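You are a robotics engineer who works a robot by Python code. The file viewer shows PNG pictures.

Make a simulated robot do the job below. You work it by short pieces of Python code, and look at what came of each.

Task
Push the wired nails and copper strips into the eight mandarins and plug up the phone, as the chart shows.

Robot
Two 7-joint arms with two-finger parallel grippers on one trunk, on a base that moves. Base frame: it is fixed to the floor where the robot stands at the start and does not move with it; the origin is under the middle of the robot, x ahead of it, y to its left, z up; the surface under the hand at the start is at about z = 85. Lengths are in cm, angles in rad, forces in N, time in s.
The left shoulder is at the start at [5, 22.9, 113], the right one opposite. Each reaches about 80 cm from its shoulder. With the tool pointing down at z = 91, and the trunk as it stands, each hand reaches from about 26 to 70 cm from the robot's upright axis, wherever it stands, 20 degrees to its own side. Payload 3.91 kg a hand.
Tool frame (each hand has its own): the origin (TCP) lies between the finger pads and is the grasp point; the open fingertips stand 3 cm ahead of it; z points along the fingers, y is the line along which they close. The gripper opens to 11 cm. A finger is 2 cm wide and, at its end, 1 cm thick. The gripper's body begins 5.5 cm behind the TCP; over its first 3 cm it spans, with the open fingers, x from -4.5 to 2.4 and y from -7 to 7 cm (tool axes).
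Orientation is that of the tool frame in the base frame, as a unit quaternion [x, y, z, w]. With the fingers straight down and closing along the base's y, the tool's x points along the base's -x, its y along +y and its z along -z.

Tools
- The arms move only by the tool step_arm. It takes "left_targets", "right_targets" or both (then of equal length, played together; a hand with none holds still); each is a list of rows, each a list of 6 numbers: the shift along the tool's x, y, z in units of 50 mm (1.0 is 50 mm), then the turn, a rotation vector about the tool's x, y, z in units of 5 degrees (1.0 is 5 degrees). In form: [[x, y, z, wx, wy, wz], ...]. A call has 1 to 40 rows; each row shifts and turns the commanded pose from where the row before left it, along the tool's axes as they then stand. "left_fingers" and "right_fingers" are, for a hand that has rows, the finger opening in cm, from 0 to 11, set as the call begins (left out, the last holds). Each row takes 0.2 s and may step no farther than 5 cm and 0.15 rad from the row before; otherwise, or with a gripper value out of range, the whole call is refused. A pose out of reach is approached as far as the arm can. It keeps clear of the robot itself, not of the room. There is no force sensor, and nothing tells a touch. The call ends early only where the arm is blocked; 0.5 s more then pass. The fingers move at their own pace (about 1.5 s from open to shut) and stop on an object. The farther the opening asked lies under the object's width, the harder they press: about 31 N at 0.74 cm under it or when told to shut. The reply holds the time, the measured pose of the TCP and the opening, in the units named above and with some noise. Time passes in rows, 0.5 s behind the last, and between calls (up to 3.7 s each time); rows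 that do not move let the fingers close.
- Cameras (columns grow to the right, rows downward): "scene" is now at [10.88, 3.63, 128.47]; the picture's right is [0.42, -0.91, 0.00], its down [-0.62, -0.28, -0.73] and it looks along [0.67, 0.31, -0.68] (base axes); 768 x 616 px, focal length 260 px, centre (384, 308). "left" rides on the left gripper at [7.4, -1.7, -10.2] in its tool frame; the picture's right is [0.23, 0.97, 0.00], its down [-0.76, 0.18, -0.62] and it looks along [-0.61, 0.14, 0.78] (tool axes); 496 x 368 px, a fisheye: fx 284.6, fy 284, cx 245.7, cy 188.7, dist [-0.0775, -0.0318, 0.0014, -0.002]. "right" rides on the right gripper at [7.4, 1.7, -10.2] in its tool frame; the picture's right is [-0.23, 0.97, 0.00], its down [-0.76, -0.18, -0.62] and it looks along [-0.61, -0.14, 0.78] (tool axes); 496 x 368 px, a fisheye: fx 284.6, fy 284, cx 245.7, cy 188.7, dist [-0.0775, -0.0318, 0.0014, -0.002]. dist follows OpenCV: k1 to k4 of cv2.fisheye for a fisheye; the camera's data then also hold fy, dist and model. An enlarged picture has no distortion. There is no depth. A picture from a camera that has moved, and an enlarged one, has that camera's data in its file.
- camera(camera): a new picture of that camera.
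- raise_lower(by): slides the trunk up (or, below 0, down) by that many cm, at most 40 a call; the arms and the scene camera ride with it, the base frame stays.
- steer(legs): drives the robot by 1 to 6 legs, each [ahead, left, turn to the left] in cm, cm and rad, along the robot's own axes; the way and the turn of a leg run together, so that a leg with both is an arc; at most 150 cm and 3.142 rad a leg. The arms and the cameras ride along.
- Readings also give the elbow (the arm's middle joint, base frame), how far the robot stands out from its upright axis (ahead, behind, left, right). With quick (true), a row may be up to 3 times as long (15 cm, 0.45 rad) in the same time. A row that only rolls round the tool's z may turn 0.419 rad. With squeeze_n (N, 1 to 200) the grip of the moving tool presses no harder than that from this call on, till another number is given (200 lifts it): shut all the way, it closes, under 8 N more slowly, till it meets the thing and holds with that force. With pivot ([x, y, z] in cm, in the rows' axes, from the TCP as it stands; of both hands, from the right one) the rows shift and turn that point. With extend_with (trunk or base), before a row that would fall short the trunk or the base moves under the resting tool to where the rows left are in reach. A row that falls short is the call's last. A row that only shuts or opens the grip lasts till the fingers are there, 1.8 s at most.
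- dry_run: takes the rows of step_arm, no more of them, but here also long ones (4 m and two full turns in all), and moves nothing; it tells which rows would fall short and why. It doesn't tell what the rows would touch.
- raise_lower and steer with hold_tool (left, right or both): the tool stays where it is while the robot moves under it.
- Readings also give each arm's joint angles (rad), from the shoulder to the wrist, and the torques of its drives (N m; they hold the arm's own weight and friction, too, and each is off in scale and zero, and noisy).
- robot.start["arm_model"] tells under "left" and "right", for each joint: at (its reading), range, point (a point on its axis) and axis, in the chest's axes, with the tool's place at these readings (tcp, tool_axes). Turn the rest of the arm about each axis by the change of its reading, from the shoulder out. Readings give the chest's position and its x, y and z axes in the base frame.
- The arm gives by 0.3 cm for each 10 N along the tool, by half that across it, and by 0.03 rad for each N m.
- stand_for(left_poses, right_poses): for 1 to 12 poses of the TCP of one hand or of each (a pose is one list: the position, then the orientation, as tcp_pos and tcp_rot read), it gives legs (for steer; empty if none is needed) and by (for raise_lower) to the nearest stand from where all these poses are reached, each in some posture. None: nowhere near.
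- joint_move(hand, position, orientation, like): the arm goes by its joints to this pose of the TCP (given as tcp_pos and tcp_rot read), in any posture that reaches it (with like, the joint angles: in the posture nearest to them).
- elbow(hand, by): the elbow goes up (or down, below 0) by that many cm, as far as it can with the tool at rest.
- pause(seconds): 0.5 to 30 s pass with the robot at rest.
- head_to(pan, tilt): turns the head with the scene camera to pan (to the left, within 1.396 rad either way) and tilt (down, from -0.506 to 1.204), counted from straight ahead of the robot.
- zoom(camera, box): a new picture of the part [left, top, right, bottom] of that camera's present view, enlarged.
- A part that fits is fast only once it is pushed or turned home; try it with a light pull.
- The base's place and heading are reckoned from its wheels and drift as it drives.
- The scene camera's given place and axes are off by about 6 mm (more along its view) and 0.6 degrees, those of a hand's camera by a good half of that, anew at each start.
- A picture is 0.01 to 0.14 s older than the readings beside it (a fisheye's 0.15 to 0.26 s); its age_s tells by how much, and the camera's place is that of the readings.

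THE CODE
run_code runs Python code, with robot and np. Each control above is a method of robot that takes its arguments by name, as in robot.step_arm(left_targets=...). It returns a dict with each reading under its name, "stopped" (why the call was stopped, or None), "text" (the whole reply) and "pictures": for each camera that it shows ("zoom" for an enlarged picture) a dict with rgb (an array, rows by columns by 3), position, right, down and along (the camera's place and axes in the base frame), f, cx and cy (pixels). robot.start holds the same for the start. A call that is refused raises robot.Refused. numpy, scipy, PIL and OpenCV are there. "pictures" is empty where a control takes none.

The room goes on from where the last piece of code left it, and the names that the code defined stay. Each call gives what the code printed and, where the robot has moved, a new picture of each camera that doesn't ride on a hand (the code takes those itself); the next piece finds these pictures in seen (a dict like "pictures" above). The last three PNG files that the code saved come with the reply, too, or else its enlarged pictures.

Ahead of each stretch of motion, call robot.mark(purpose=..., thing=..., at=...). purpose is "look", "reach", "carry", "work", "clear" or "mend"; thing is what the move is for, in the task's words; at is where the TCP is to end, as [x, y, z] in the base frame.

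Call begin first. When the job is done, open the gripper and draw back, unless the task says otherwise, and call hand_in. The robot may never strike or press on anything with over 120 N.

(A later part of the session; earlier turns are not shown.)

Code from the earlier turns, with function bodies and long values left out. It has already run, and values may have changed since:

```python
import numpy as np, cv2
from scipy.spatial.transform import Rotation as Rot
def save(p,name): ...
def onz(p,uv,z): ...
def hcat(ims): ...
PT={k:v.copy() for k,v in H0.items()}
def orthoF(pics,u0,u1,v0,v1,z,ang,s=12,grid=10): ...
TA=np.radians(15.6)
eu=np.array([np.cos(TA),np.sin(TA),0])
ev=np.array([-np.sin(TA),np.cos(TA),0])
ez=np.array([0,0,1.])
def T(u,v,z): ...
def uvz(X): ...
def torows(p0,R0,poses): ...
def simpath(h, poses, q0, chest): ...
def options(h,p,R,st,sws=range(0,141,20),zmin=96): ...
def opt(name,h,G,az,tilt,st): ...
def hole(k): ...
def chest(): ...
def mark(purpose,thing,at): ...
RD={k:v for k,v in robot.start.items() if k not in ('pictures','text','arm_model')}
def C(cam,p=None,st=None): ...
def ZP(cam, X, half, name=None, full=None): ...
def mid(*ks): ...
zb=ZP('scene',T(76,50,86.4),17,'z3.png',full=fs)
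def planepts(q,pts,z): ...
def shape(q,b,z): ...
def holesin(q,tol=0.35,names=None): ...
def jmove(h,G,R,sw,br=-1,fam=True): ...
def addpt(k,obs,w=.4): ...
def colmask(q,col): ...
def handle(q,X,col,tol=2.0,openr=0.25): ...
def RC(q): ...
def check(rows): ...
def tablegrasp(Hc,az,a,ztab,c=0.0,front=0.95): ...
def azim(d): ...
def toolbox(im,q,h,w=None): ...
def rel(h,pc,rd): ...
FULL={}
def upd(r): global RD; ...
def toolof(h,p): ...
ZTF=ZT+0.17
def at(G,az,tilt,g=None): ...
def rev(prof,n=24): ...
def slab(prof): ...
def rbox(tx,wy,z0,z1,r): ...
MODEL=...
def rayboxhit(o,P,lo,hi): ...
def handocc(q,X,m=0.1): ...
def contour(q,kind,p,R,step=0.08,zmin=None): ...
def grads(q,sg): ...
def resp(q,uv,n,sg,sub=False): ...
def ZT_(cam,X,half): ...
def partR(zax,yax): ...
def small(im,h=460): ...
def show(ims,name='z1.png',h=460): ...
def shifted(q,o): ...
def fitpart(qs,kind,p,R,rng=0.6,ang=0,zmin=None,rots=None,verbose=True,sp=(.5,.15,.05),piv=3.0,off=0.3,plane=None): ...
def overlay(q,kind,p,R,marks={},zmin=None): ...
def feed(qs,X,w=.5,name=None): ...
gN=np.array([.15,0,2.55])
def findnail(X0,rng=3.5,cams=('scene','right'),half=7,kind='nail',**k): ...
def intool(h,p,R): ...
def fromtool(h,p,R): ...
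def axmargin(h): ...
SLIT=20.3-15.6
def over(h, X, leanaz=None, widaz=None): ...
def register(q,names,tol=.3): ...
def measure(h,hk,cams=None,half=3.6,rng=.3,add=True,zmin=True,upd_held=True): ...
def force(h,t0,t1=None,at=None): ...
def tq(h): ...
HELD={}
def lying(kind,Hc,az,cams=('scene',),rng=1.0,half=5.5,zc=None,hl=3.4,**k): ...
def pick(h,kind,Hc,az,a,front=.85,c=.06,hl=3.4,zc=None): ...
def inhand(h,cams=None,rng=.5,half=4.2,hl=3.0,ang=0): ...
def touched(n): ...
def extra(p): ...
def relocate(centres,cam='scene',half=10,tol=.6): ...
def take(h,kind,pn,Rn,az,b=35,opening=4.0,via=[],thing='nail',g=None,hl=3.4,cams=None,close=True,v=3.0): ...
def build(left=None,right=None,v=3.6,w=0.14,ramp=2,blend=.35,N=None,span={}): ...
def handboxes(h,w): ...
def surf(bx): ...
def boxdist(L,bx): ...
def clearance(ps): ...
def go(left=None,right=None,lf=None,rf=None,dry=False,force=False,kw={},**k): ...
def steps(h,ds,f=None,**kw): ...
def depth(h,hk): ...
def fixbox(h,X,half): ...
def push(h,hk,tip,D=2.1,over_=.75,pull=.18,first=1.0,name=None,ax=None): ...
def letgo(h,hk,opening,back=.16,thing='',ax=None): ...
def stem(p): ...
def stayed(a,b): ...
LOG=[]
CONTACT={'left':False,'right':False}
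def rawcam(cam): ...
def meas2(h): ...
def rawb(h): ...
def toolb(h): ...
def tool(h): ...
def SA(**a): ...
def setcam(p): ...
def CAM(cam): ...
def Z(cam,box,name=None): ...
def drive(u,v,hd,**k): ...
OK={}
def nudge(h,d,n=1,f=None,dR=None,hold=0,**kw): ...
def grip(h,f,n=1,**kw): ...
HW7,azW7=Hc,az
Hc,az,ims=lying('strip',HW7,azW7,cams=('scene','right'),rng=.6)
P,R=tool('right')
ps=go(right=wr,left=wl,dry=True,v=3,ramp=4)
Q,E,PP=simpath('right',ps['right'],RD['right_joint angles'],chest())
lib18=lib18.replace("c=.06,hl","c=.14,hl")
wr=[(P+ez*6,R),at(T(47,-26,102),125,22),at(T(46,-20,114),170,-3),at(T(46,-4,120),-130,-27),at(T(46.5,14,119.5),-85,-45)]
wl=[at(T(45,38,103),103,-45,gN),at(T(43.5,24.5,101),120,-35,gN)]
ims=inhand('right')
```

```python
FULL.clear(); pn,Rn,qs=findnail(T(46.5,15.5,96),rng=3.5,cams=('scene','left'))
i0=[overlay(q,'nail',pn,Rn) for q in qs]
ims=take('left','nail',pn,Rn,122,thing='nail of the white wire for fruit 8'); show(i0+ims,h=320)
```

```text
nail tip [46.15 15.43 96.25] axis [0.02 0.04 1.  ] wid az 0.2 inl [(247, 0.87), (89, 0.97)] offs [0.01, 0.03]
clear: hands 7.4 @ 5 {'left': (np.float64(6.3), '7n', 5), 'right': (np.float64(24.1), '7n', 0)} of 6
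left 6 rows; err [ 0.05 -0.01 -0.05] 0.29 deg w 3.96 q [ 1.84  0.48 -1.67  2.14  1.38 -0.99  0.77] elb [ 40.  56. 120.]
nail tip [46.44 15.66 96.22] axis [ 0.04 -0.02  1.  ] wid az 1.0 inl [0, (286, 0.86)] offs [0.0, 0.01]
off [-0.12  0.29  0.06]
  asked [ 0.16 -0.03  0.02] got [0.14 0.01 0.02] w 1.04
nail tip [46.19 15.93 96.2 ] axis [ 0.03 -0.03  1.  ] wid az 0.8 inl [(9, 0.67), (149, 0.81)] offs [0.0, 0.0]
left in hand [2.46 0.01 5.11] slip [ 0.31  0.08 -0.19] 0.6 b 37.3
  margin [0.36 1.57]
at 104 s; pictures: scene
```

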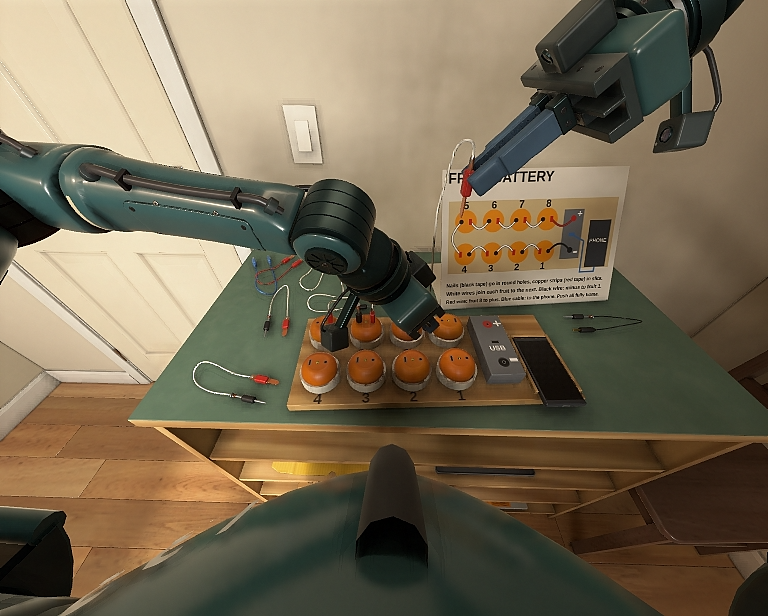

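```python
tr_=over('right',PT['7s']+ez*.7,widaz=SLIT); tl_=over('left',T(45.5,23,96),leanaz=130)
mark('carry','copper strip into fruit 7',tr_[0])
r=go(right=[(tr_[0]+ez*9-ev*2-eu*1,tr_[1]),(tr_[0]+ez*1.5,tr_[1]),tr_],left=[tl_],v=2.8,ramp=3,span={'left':(.1,.7)})
ps,Rs,i1=measure('right','7s',half=3,add=False)
i2=inhand('left',cams=('scene','left'))
show(i1+i2,h=380)
```

```text
clear: hands 6.4 @ 2 {'left': (np.float64(7.1), '6s', 7), 'right': (np.float64(1.7), '7n', 12)} of 13
left 13 rows; err [ 0.03 -0.02 -0.02] 0.13 deg w 1.05 q [ 1.86  0.72 -1.72  2.35  1.24 -1.01  0.92] elb [ 36.  62. 120.]
right 13 rows; err [-0.06  0.02 -0.02] 0.09 deg w 1.17 q [ 1.58  0.76 -1.65  1.71  2.17 -0.92 -0.93] elb [ 37. -23. 113.]
strip tip [54.48 16.68 92.07] axis [-0.01  0.02  1.  ] wid az 5.1 inl [(152, 0.8), (126, 0.7)] offs [0.03, 0.03]
right 7s tip-hole [-0.07  0.06  0.76] tilt [-0.5  1.2] slip [-0.09  0.01 -0.03] 1.3 [('scene', ['7s'], [-0.0, 0.03]), ('right', ['7s'], [-0.05, -0.12])]
nail tip [45.73 22.79 95.82] axis [ 0.02 -0.02  1.  ] wid az 9.1 inl [(56, 0.45), (146, 0.83)] offs [0.02, 0.02]
left in hand [2.32 0.04 5.41] slip [-0.13  0.03  0.3 ] 1.6 b 38.9
  margin [0.5  1.76]
at 106 s; pictures: scene, z1.png
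```

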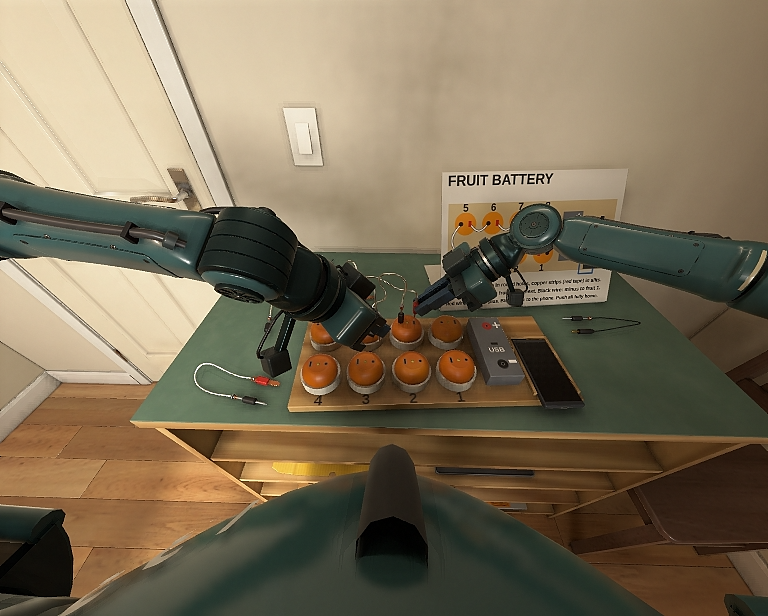

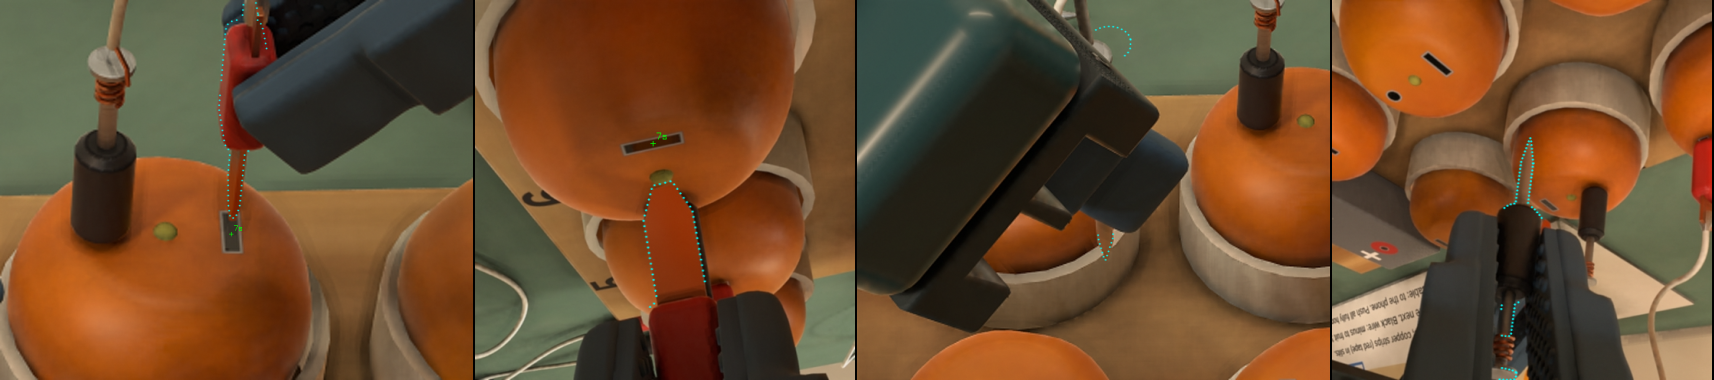

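```python
ims=push('right','7s',ps,name='push copper strip into fruit 7'); show(ims,h=360)
```

```text
asked [ 0.07 -0.06 -1.76] got [ 0.1  -0.01 -1.72] w 1.17
   right 7s by arm [ 0.03  0.05 -0.96] F [ 0.24  0.56 -0.98]
  asked [ 0.    0.   -1.85] got [-0.07  0.04 -1.19] w 1.17
   right 7s by arm [ 0.03  0.2  -2.08] F [  1.64   3.28 -14.31]
  asked [0.   0.   1.03] got [ 0.06 -0.03  0.2 ] w 1.17
   right 7s by arm [ 0.07  0.12 -1.9 ] F [-0.48  0.41  1.14]
no stem
at 110 s; pictures: scene, z1.png
```

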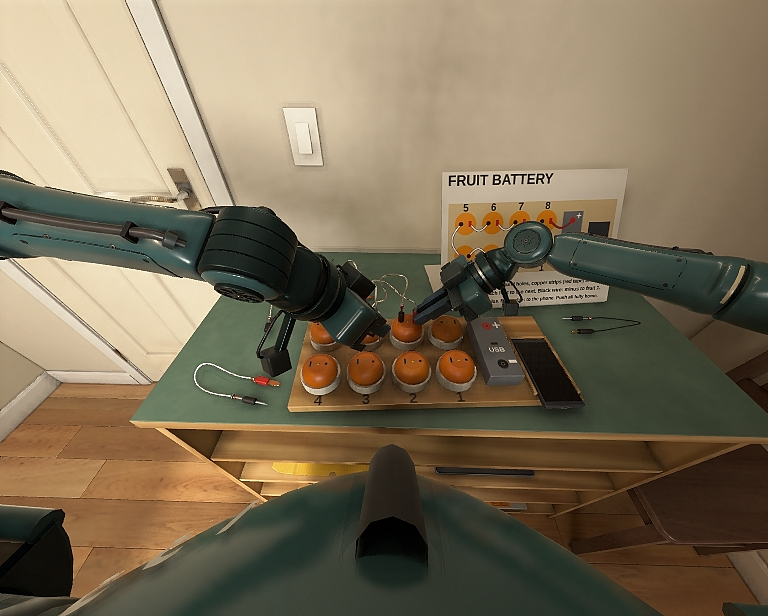

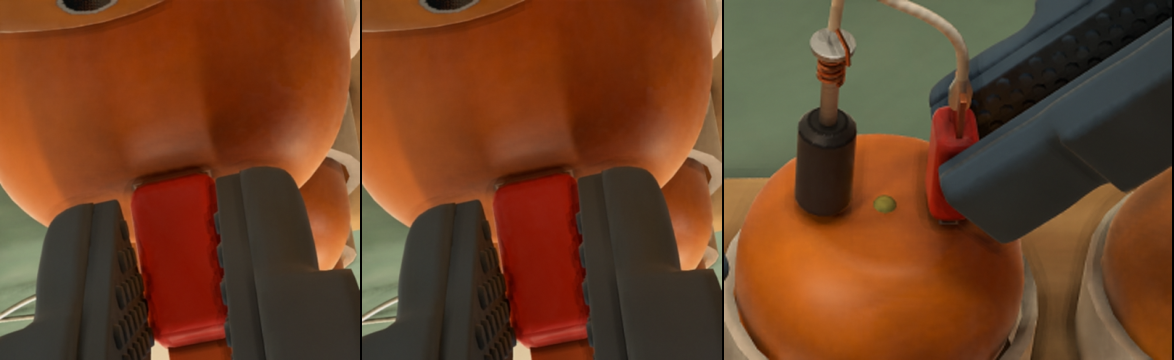

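```python
P,R=letgo('right','7s',2.6,thing='copper strip in fruit 7')
tl_=over('left',PT['8n']+ez*.8,leanaz=170)
wr=[(P-R[:,2]*4,R),at(T(53,-1,100),-88,-40,gN)]
wl=[over('left',T(48,13,95),leanaz=160),(tl_[0]+ez*1.5-eu*1,tl_[1]),tl_]
mark('carry','nail into fruit 8',tl_[0])
r=go(left=wl,right=wr,v=2.8,ramp=2,span={'right':(0,.6),'left':(.2,1)})
pn,Rn,i1=measure('left','8n',cams=('scene','left','right'),half=4,add=False,rng=.5)
show(i1,h=460)
```

```text
asked [ 0.    0.   -0.24] got [ 0.02 -0.01 -0.15] w 1.17
right grip 2.59
clear: hands 6.4 @ 14 {'left': (np.float64(3.0), '7s', 14), 'right': (np.float64(0.6), '7s', 0)} of 15
left 15 rows; err [0.05 0.02 0.02] 0.34 deg w 1.05 q [ 1.76  0.04 -1.76  1.76  1.03 -1.39  1.67] elb [ 43.  43. 119.]
right 15 rows; err [ 0.14 -0.04  0.02] 0.25 deg w 2.59 q [ 1.67  1.13 -1.58  1.71  2.23 -1.29 -1.1 ] elb [ 28. -30. 115.]
nail tip [54.91 11.15 92.28] axis [-0.07  0.    1.  ] wid az 49.1 inl [(47, 0.96), (136, 0.6), (118, 0.57)] offs [0.01, 0.02, 0.01]
left 8n tip-hole [-0.04 -0.05  0.98] tilt [-4.2  0.1] slip [-0.03 -0.06 -0.17] 4.1 [('scene', ['8n', '8s'], [0.0, -0.01]), ('left', ['8n', '8s'], [0.05, -0.0]), ('right', ['8n', '8s'], [-0.03, 0.08])]
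at 114 s; pictures: scene, z1.png
```

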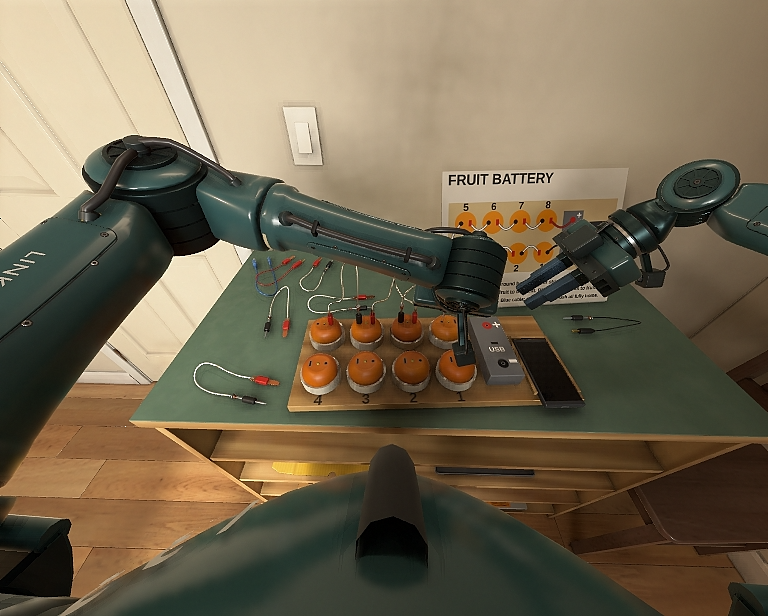

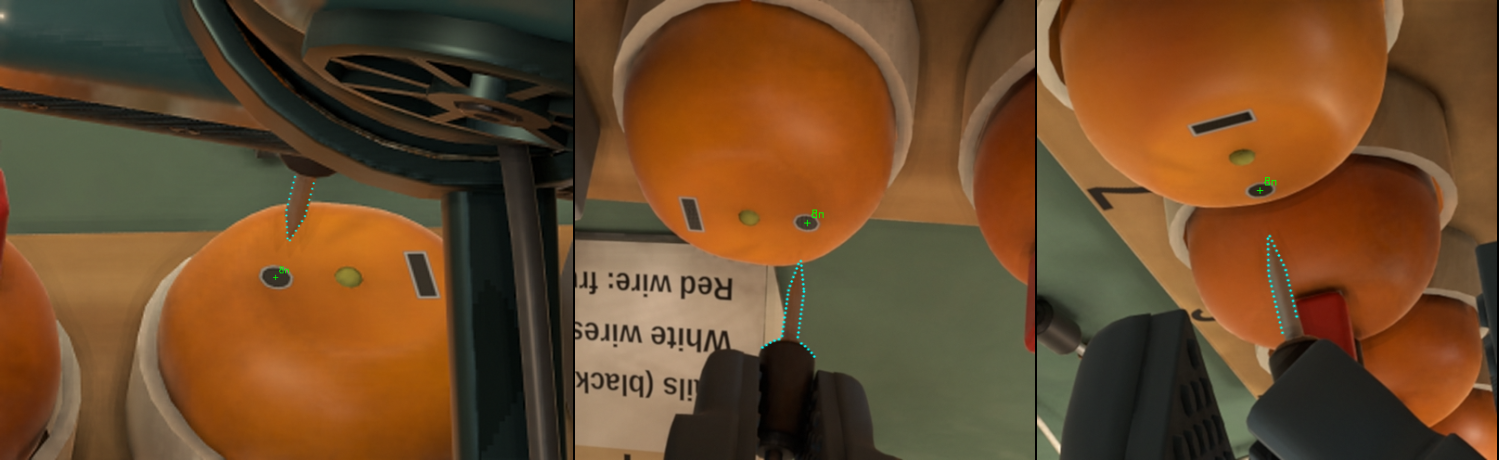

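```python
lib25=r'''
def push(h,hk,tip,Rp,D=2.1,over_=.75,pull=.3,first=1.0,name=None,widaz=None):
    ax=-ez; P,R=tool(h); mark('work',name or hk,P+PT[hk]+ax*D-tip); t0=tq(h)
    w=np.cross(Rp[:,2],ez)
    if widaz is not None: w=w+ez*np.radians((widaz-azim(Rp[:,1])+90)%180-90)
    if np.linalg.norm(w)<np.radians(1.0): w=w*0
    dR=Rot.from_rotvec(w).as_matrix(); R1=dR@R; off=dR@(P-tip); gap=(tip-PT[hk])[2]; g1=min(gap,max(.35,gap-.3))
    n1=1 if np.linalg.norm(w)<.05 else 2; ps=[]
    for i in range(1,n1+1):
        f=i/n1; dRi=Rot.from_rotvec(w*f).as_matrix(); ps.append((tip+(PT[hk]+ez*g1-tip)*f+dRi@(P-tip),dRi@R))
    ps+=[(PT[hk]+ez*z+off,R1) for z in np.linspace(g1,-first,5)[1:]]
    SA(**{h+'_targets':torows(P,R,ps)}); F=force(h,t0); dd=depth(h,hk); print('F',F,'turned',np.degrees(uvz(w)).round(1))
    if F[2]<-5 or dd<first-.35: print('RESISTS'); OK[h]=False; return [ZP('scene',PT[hk]-ax,3.2),ZP(h,PT[hk]-ax*.6,2.2)]
    bx=fixbox(h,PT[hk]+ez*(.3+D-first),2.4)
    CONTACT[h]=True; steps(h,[ax*(D-first+over_)/4]*4); F=force(h,t0); depth(h,hk); print('F',F); a=Z(h,bx)
    if pull is None: return [a,ZP('scene',PT[hk]-ax,3.2)]
    steps(h,[-ax*(over_+pull)/2]*2); F=force(h,t0); depth(h,hk); print('F',F); b=Z(h,bx); OK[h]=stayed(a,b) if hk[0].isdigit() else False
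    return [a,b,ZP('scene',PT[hk]-ax,3.2)]
def show(ims,name='z1.png',h=460):
    ims=[i['rgb'] if isinstance(i,dict) else i for i in ims]; h=min(h,int(1960/sum(i.shape[1]/i.shape[0] for i in ims)))
    save(hcat([small(i,h) for i in ims]),name)
'''
open('lib25.py','w').write(lib25); exec(lib25)
ims=push('left','8n',pn,Rn,name='push nail into fruit 8'); show(ims+[ZP('right',PT['8n']+ez,3)],h=360)
for h in ('left','right'):
    A=np.array([np.r_[l[2],l[3]] for l in LOG if l[0]==h]); print(h,len(A),A.std(0),A.mean(0),[round(np.corrcoef(A[:,i],A[:,i+3])[0,1],2) for i in range(3)])
```

```text
left 8n by arm [-0.03  0.01 -0.94] F [-0.15 -0.4   0.07] turned [0.1 4.2 0. ]
  asked [ 0.    0.   -1.85] got [-0.06 -0.   -1.23] w 1.05
   left 8n by arm [-0.09  0.01 -2.08] F [  1.17  -2.45 -12.06]
  asked [0.   0.   1.05] got [0.12 0.02 0.38] w 1.05
   left 8n by arm [-0.    0.05 -1.71] F [-0.49  0.53  1.26]
fruit shift against the hand 0.004 cm
left 9 [0.08 0.06 0.07 0.07 0.06 0.07] [ 0.03  0.02 -0.01 -0.01  0.04  0.03] [np.float64(-0.02), np.float64(0.08), np.float64(0.47)]
right 11 [0.13 0.07 0.13 0.07 0.05 0.08] [ 0.04  0.08 -0.05  0.09 -0.02 -0.02] [np.float64(0.52), np.float64(0.77), np.float64(0.73)]
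at 118 s; pictures: scene, z1.png
```

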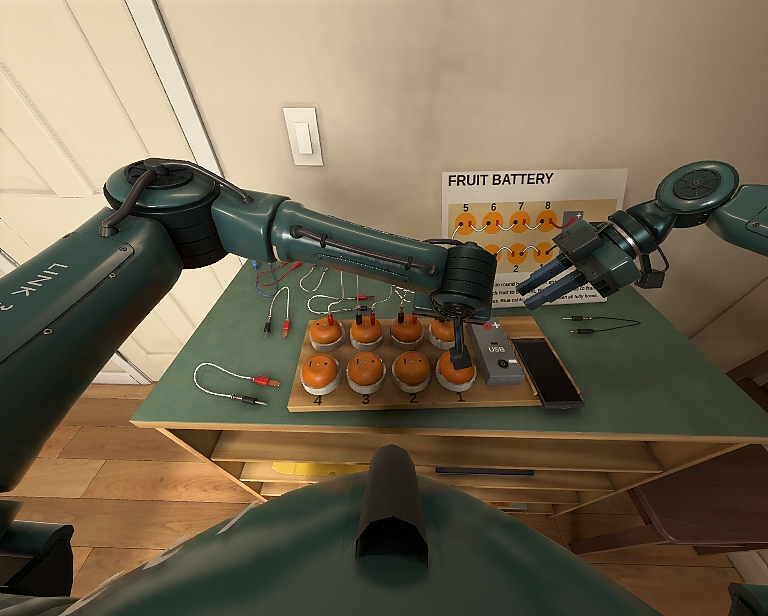

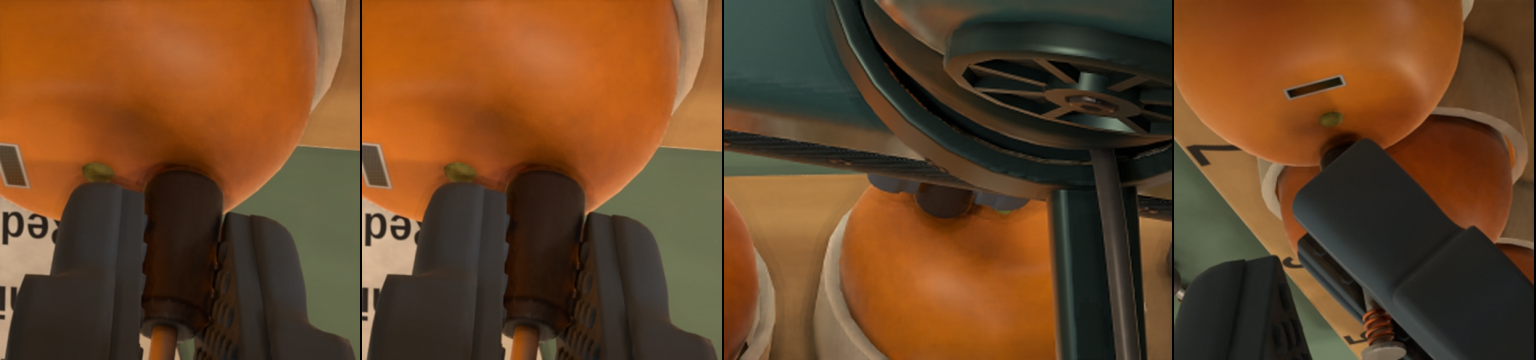

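```python
zb2=C('scene',zb['raw'],1)
for n,uv,z in (('plug tip',(494,227),85.5),('plug front',(472,242),85.5),('plug taper',(422,272),85.5),('plug back',(409,281),85.5),('strip tip',(436,208),85.25),('strip H',(378,243),85.25),('strip end',(338,265),85.25),
   ('C tip',(268,214),85.4),('C back',(276,260),85.4),('A tip',(171,229),85.6),('A back',(178,280),85.6),('blue apex',(225,456),85.3),('red apex',(165,355),85.6),('cross1',(283,296),85.8),('cross2',(293,371),85.4),('edge',(60,315),84.9),('corner',(187,177),84.9)):
    print(n,uvz(onz(zb2,uv,z)))
save(orthoF([zb2],60,92,36,68,85.4,TA,28,5),'z1.png')
zz=ZP('scene',T(59.5,-20.5,85.5),5); save(zz,'z2.png')
```

```text
plug tip [83.65 47.66 85.5 ]
plug front [82.36 48.24 85.5 ]
plug taper [79.88 49.62 85.5 ]
plug back [79.16 49.94 85.5 ]
strip tip [85.58 51.31 85.25]
strip H [82.51 52.88 85.25]
strip end [80.67 53.98 85.25]
C tip [84.59 59.07 85.4 ]
C back [80.77 56.89 85.4 ]
A tip [82.88 62.84 85.6 ]
A back [78.79 60.39 85.6 ]
blue apex [67.25 52.66 85.3 ]
red apex [73.31 58.13 85.6 ]
cross1 [77.44 54.84 85.8 ]
cross2 [72.62 52.32 85.4 ]
edge [76.93 65.13 84.9 ]
corner [88.56 65.28 84.9 ]
at 118 s; pictures: z1.png, z2.png
```

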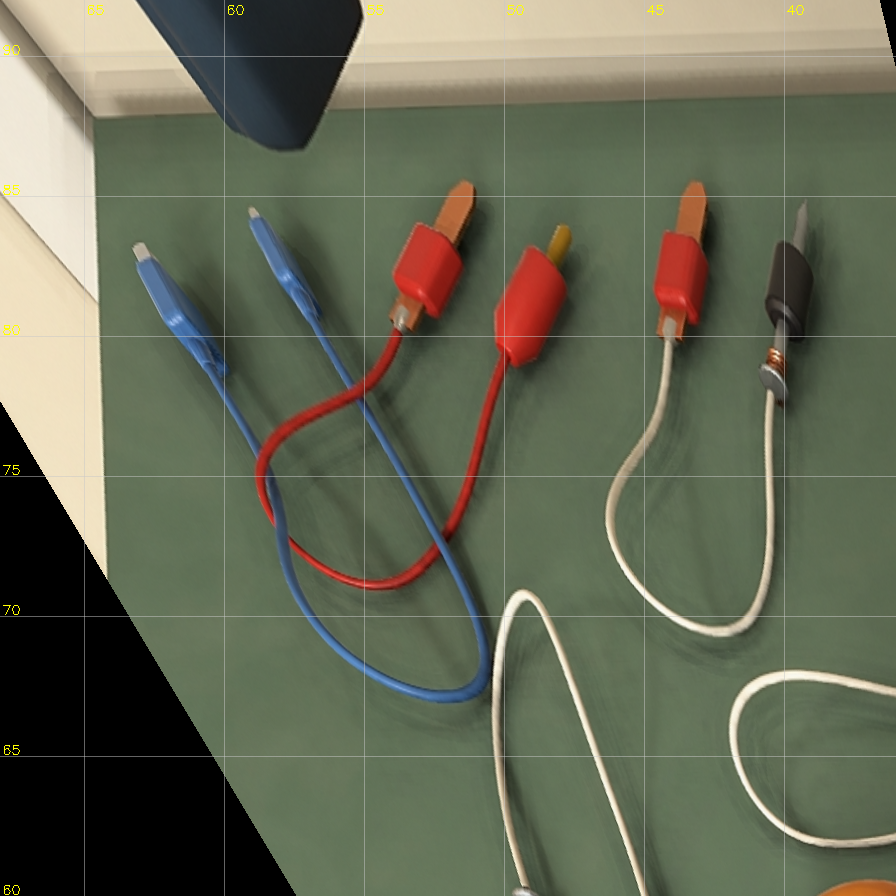

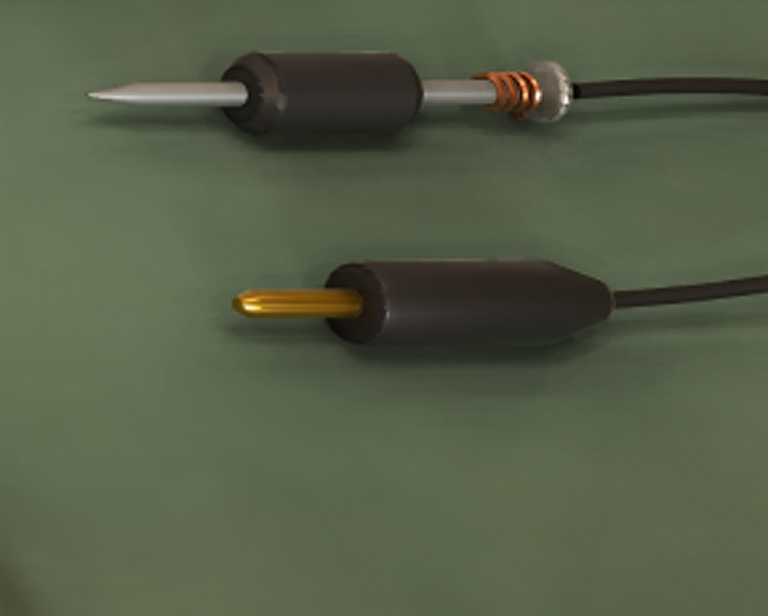

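```python
MODEL['plug']=[rev([(0,.06),(.08,.14),(.25,.185),(1.7,.185)]),rev([(1.6,.45),(1.75,.6),(4.15,.6),(5.0,.24)])]
FRONT={'strip':2.2,'nail':2.2,'plug':1.6}
def axmargin(h):
    k,p,R=HELD[h]; return (np.array([1,0,3])-p)@R[:,2]-FRONT[k],(np.array([-1,0,3])-p)@R[:,2]-FRONT[k]
HBp,azBp,ims=lying('plug',T(59.8,-21.5,85.5),94,hl=2.8,half=5); print(uvz(HBp),azBp); show(ims)
HRp,azRp=T(81.2,48.9,85.5),-27
for a in (40,45,50):
    pg,Rg=tablegrasp(HRp,azRp,a,ZTF,c=.2,front=.85); print(a)
    for sw,q,m,E in options('left',pg,Rg,chest(),sws=range(40,161,20)):
        if q[5]<0: print('  ',sw,q,round(m,2),uvz(E).round(0))
```

```text
plug tip [ 59.49 -18.55  85.44] axis [ 0.06 -1.    0.01] wid az -176.5 inl [(229, 0.79)] offs [0.0]
[ 59.66 -21.34  85.48] 93.46596397181337
40
   40 [ 1.07  0.42 -0.56  0.74  1.01 -1.05  2.63] 0.37 [ 39.  55. 101.]
   60 [ 1.17  0.51 -0.93  0.74  1.3  -0.94  2.69] 0.31 [ 39.  57. 103.]
   80 [ 1.3   0.56 -1.32  0.74  1.61 -0.81  2.71] 0.29 [ 39.  58. 106.]
   100 [ 1.44  0.57 -1.73  0.74  1.97 -0.68  2.67] 0.33 [ 40.  58. 109.]
   120 [ 1.58  0.52 -2.13  0.74  2.39 -0.58  2.55] 0.44 [ 40.  57. 112.]
45
   40 [ 1.01  0.45 -0.53  0.82  1.05 -0.98  2.62] 0.38 [37. 56. 99.]
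   60 [ 1.11  0.55 -0.9   0.82  1.33 -0.85  2.69] 0.31 [ 38.  58. 102.]
   80 [ 1.25  0.61 -1.31  0.82  1.63 -0.71  2.71] 0.3 [ 38.  60. 105.]
   100 [ 1.42  0.62 -1.72  0.82  2.   -0.57  2.65] 0.35 [ 39.  60. 109.]
   120 [ 1.58  0.57 -2.13  0.82  2.47 -0.46  2.47] 0.39 [ 40.  59. 112.]
50
   40 [ 0.95  0.47 -0.51  0.88  1.1  -0.9   2.59] 0.41 [36. 57. 98.]
   60 [ 1.05  0.58 -0.88  0.88  1.36 -0.76  2.66] 0.34 [ 36.  59. 101.]
   80 [ 1.21  0.65 -1.29  0.88  1.67 -0.61  2.67] 0.33 [ 37.  61. 105.]
   100 [ 1.39  0.66 -1.72  0.88  2.06 -0.47  2.59] 0.41 [ 38.  61. 108.]
   120 [ 1.56  0.61 -2.14  0.88  2.61 -0.36  2.33] 0.25 [ 39.  60. 112.]
at 118 s; pictures: z1.png
```

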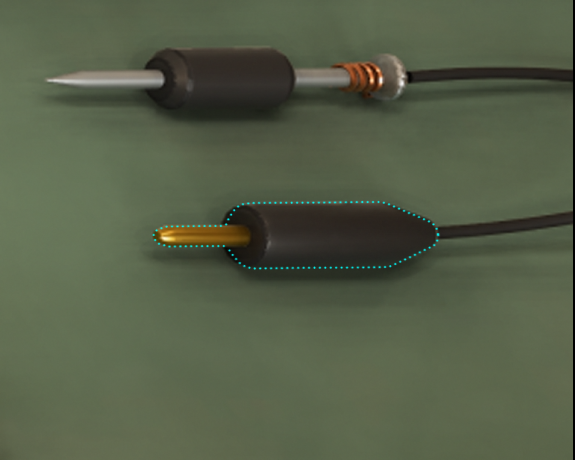

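```python
MODEL['plug'][1]=rev([(1.6,.52),(1.68,.6),(4.15,.6),(5.0,.24)])
pre=CAM('right')
P,R=letgo('left','8n',2.4,back=.28,thing='nail in fruit 8')
pg,Rg=tablegrasp(HRp,azRp,42,ZTF,c=.2,front=.85)
wl=[(P-R[:,2]*5,R),at(T(45,15,105),175,-22),at(T(44.5,33,108),205,-5),at(T(58,47,104),270,12),at(T(75,50.5,95),325,36),(pg+ez*2.5,Rg)]
ps=go(left=wl,dry=True,v=3.8); Q,E,PP=simpath('left',ps['left'],RD['left_joint angles'],chest())
for i in range(0,len(Q),3): print(Q[i],E[i],uvz(PP[i,3]).round(0))
show([pre,ZP('scene',mid('7s','8n')+ez*7,10)])
```

```text
asked [ 0.    0.   -0.28] got [ 0.11 -0.08 -0.3 ] w 1.05
left grip 2.43
clear: hands 6.1 @ 0 {'left': (np.float64(0.6), '8n', 0), 'right': (np.float64(11.5), '8n', 0)} of 29
DRY 29 rows: every row is in reach
[ 1.71  0.04 -1.76  1.73  1.06 -1.37  1.63] [0. 0.] [ 43.  43. 117.]
[ 1.85  0.1  -1.57  1.88  1.35 -1.56  1.67] [0. 0.] [ 42.  44. 122.]
[ 1.92  0.32 -1.43  1.98  1.7  -1.71  1.78] [0. 0.] [ 41.  51. 124.]
[ 1.93  0.64 -1.42  1.99  1.89 -1.79  1.86] [0. 0.] [ 37.  60. 123.]
[ 1.9   0.8  -1.48  1.86  1.89 -1.77  1.97] [0. 0.] [ 34.  64. 121.]
[ 1.86  0.87 -1.53  1.66  1.88 -1.72  2.1 ] [0. 0.] [ 33.  66. 119.]
[ 1.8   0.9  -1.56  1.46  1.87 -1.59  2.25] [0. 0.] [ 33.  66. 118.]
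[ 1.69  0.89 -1.56  1.3   1.84 -1.34  2.45] [0. 0.] [ 33.  66. 116.]
[ 1.58  0.84 -1.55  1.15  1.79 -1.05  2.69] [0. 0.] [ 35.  65. 113.]
[ 1.42  0.64 -1.54  0.86  1.77 -0.76  2.75] [0. 0.] [ 38.  60. 109.]
at 119 s; pictures: scene, z1.png
```

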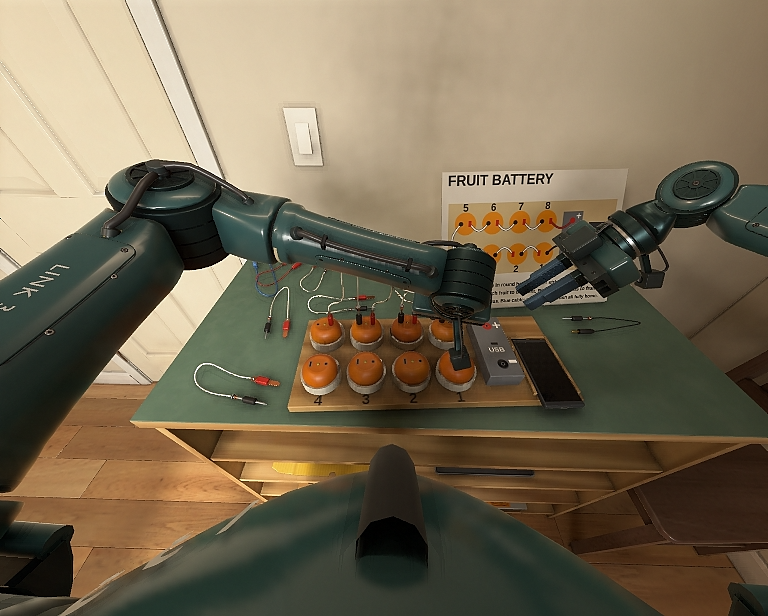

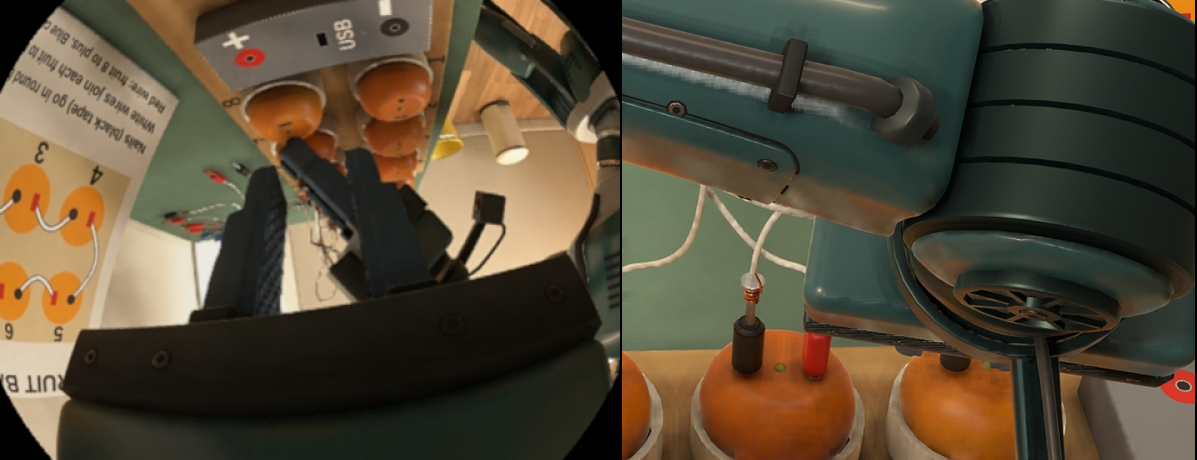

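```python
wl[0]=(P-R[:,2]*7,R)
mark('reach','plug of the red wire',pg)
r=go(left=wl,lf=2.8,v=3.8)
HRp,azRp,ims=lying('plug',HRp,azRp,hl=2.8,cams=('scene','left'),rng=.8); print(uvz(HRp),azRp)
show(ims+[CAM('left')]); ZP('scene',T(76,55,85.5),12,'z2.png');
```

```text
clear: hands 6.1 @ 0 {'left': (np.float64(0.6), '8n', 0), 'right': (np.float64(11.5), '8n', 0)} of 29
left 29 rows; err [0.02 0.03 0.06] 0.09 deg w 2.81 q [ 1.39  0.62 -1.51  0.82  1.75 -0.74  2.75] elb [ 39.  60. 109.]
plug tip [83.99 47.71 85.39] axis [-0.9   0.43 -0.  ] wid az 64.4 inl [(179, 0.85), (226, 0.92)] offs [0.08, 0.07]
[81.47 48.92 85.38] -25.60011750111881
at 125 s; pictures: scene, z1.png, z2.png
```

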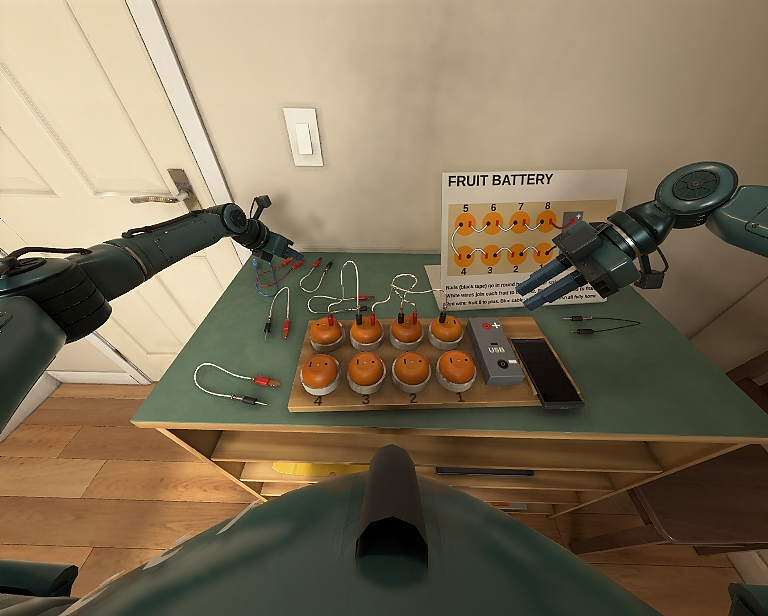

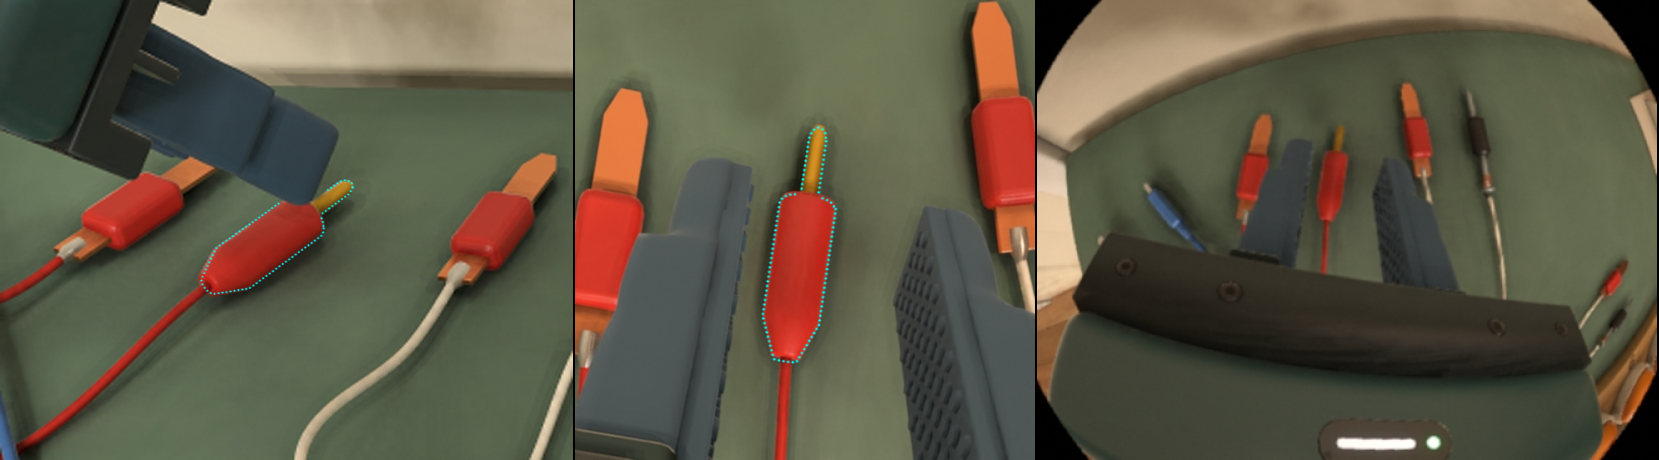

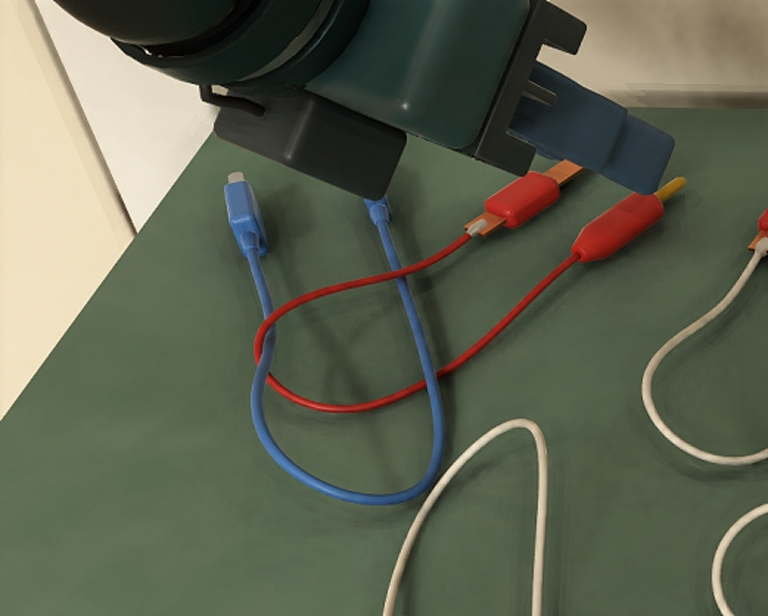

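```python
ims=pick('left','plug',HRp,azRp,42,hl=2.8,c=.18,opening=2.8)
P,R=tool('left')
wl=[(P+ez*3-eu*.5,R),(P+ez*10-eu*3-ev*1.5,R)]
mark('carry','red wire',wl[-1][0])
r=go(left=wl,v=1.6)
show(ims,h=360); ZP('scene',T(75,54,88),15,'z2.png');
```

```text
clear: hands 49.7 @ 0 {'left': (np.float64(0.1), 'table', 4), 'right': (np.float64(11.4), '8n', 0)} of 5
left 5 rows; err [-0.03 -0.05 -0.02] 0.19 deg w 2.81 q [ 1.35  0.59 -1.5   0.78  1.74 -0.7   2.74] elb [ 39.  59. 107.]
F [-0.56  0.03  0.29]
left grip 1.07
corner over table 0.15 margin [0.37 1.86]
clear: hands 47.0 @ 8 {'left': (np.float64(0.4), 'table', 0), 'right': (np.float64(11.4), '8n', 0)} of 9
left 9 rows; err [-0.1  -0.03  0.03] 0.11 deg w 1.07 q [ 1.76  0.72 -1.97  1.14  1.9  -0.66  3.02] elb [ 37.  63. 117.]
at 130 s; pictures: scene, z1.png, z2.png
```

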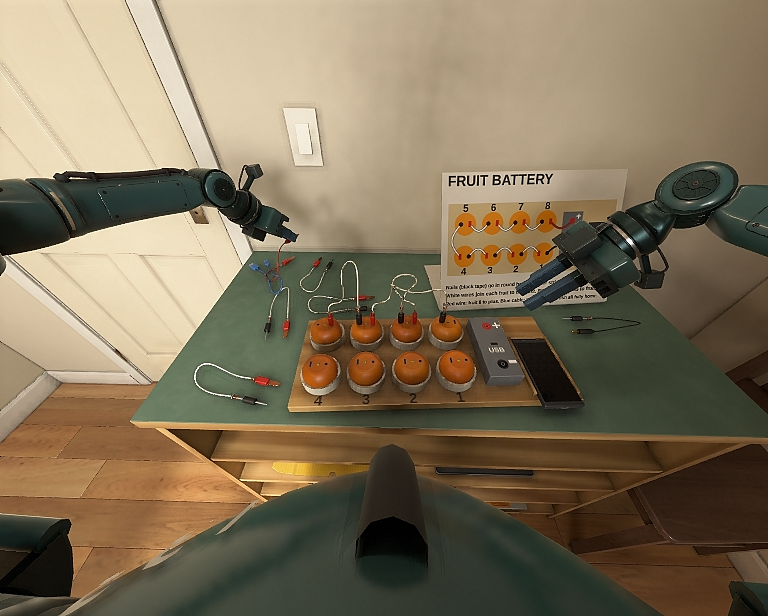

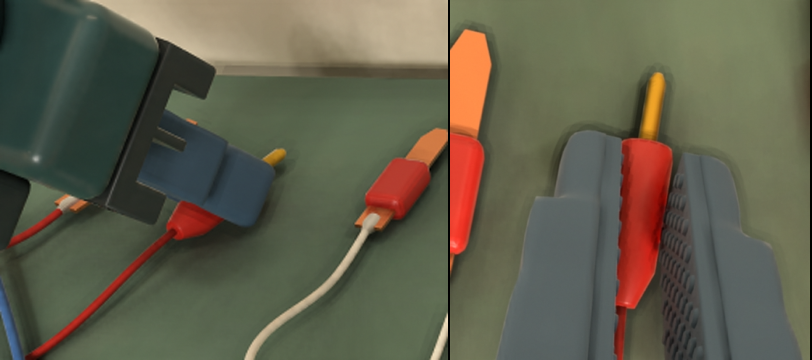

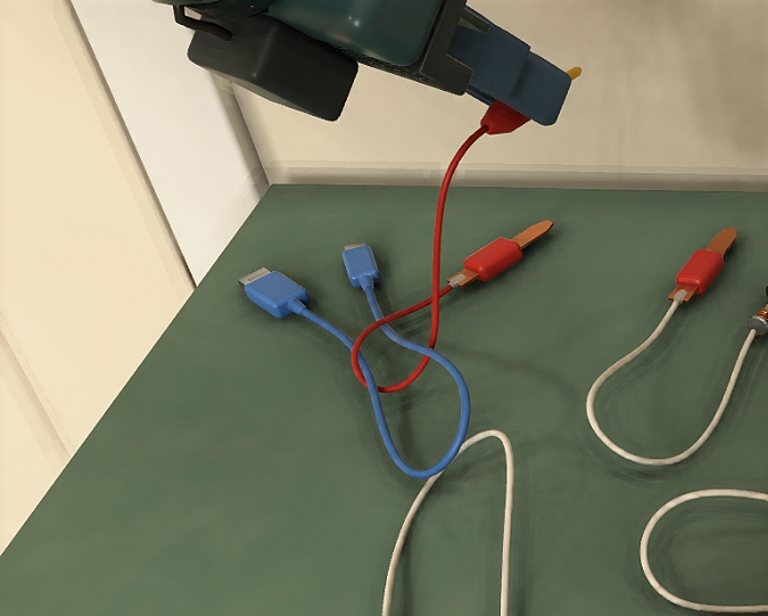

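```python
wl=[at(T(72,46.5,98),-45,32),at(T(64,46,101),-70,18)]
r=go(left=wl,v=1.6,w=.1)
ZP('scene',T(72,52,91),17,'z2.png'); show([CAM('left'),CAM('right')],h=368)
```

```text
clear: hands 44.1 @ 10 {'left': (np.float64(10.0), 'wall', 0), 'right': (np.float64(11.4), '8n', 0)} of 11
left 11 rows; err [0.09 0.04 0.01] 0.15 deg w 1.07 q [ 1.94  0.8  -1.89  1.31  2.05 -1.36  2.37] elb [ 34.  64. 121.]
at 133 s; pictures: scene, z2.png, z1.png
```

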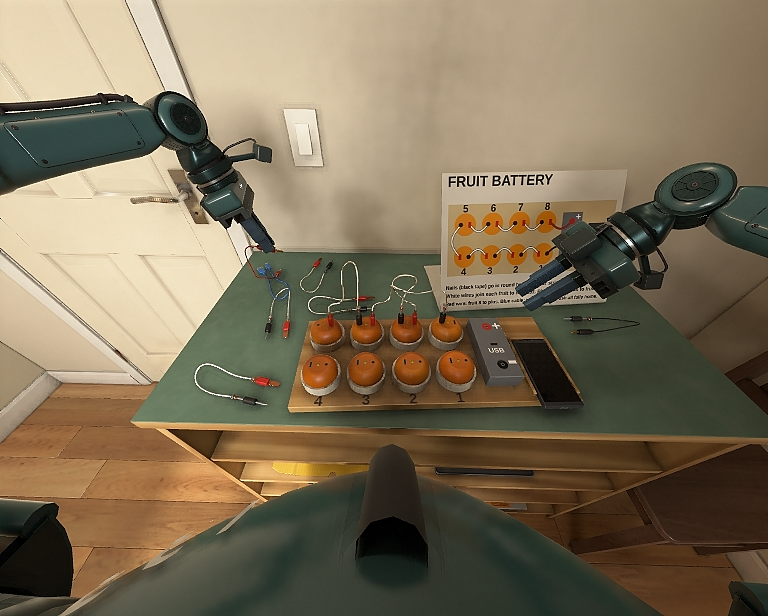

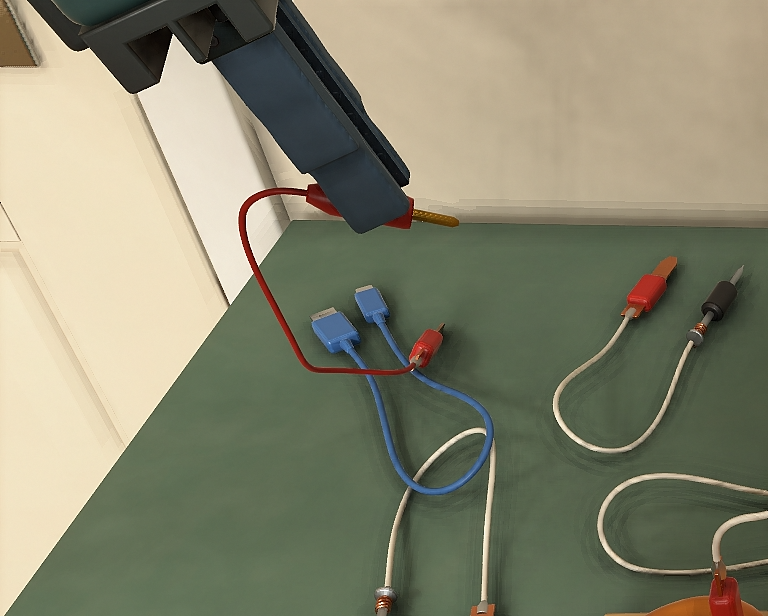

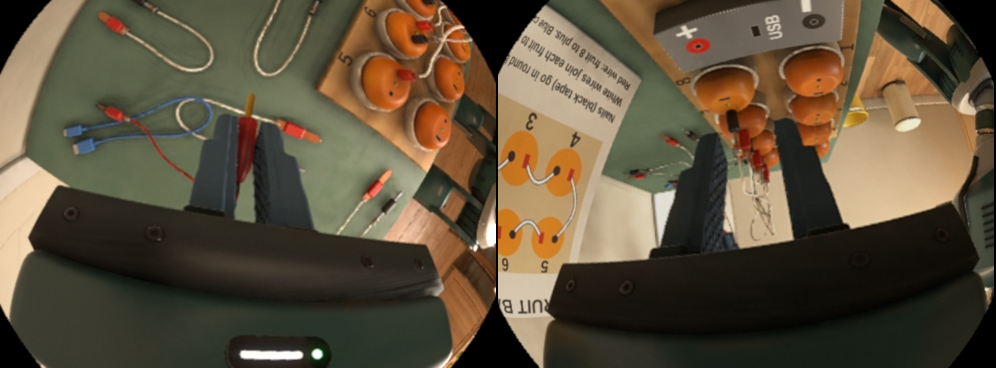

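```python
wl=[at(T(66,49,112),-110,0),at(T(58,48,120),-170,-25),at(T(45,41,121),135,-42),at(T(44.5,25,121),108,-48),at(T(46,9,120),100,-48)]
wr=[at(T(47,-4,100),-88,-35,gN)]
mark('carry','red wire',wl[-1][0])
r=go(left=wl,right=wr,rf=4.0,v=2.8,w=.13,ramp=4,span={'right':(.5,1)})
ims=inhand('left'); show(ims+[CAM('right')],h=380); ZP('scene',T(47,7,107),17,'z2.png');
```

```text
clear: hands 17.2 @ 36 {'left': (np.float64(15.9), 'fruit', 0), 'right': (np.float64(11.4), '8n', 0)} of 37
left 37 rows; err [-0.11  0.14  0.04] 0.19 deg w 1.07 q [ 2.13  0.43 -1.51  1.79  2.11 -0.89  0.04] elb [ 37.  55. 129.]
right 37 rows; err [-0.09 -0.02 -0.02] 0.12 deg w 4.0 q [ 1.71  1.33 -1.59  1.95  2.16 -1.33 -1.02] elb [ 22. -32. 114.]
plug tip [ 45.87   9.23 117.43] axis [ 0.03 -0.01  1.  ] wid az -169.8 inl [(98, 0.93), (83, 1.0)] offs [0.03, 0.03]
left in hand [1.81 0.01 4.77] slip [-0.    0.02 -0.28] 1.8 b 49.1
  margin [0.17 1.68]
at 143 s; pictures: scene, z1.png, z2.png
```

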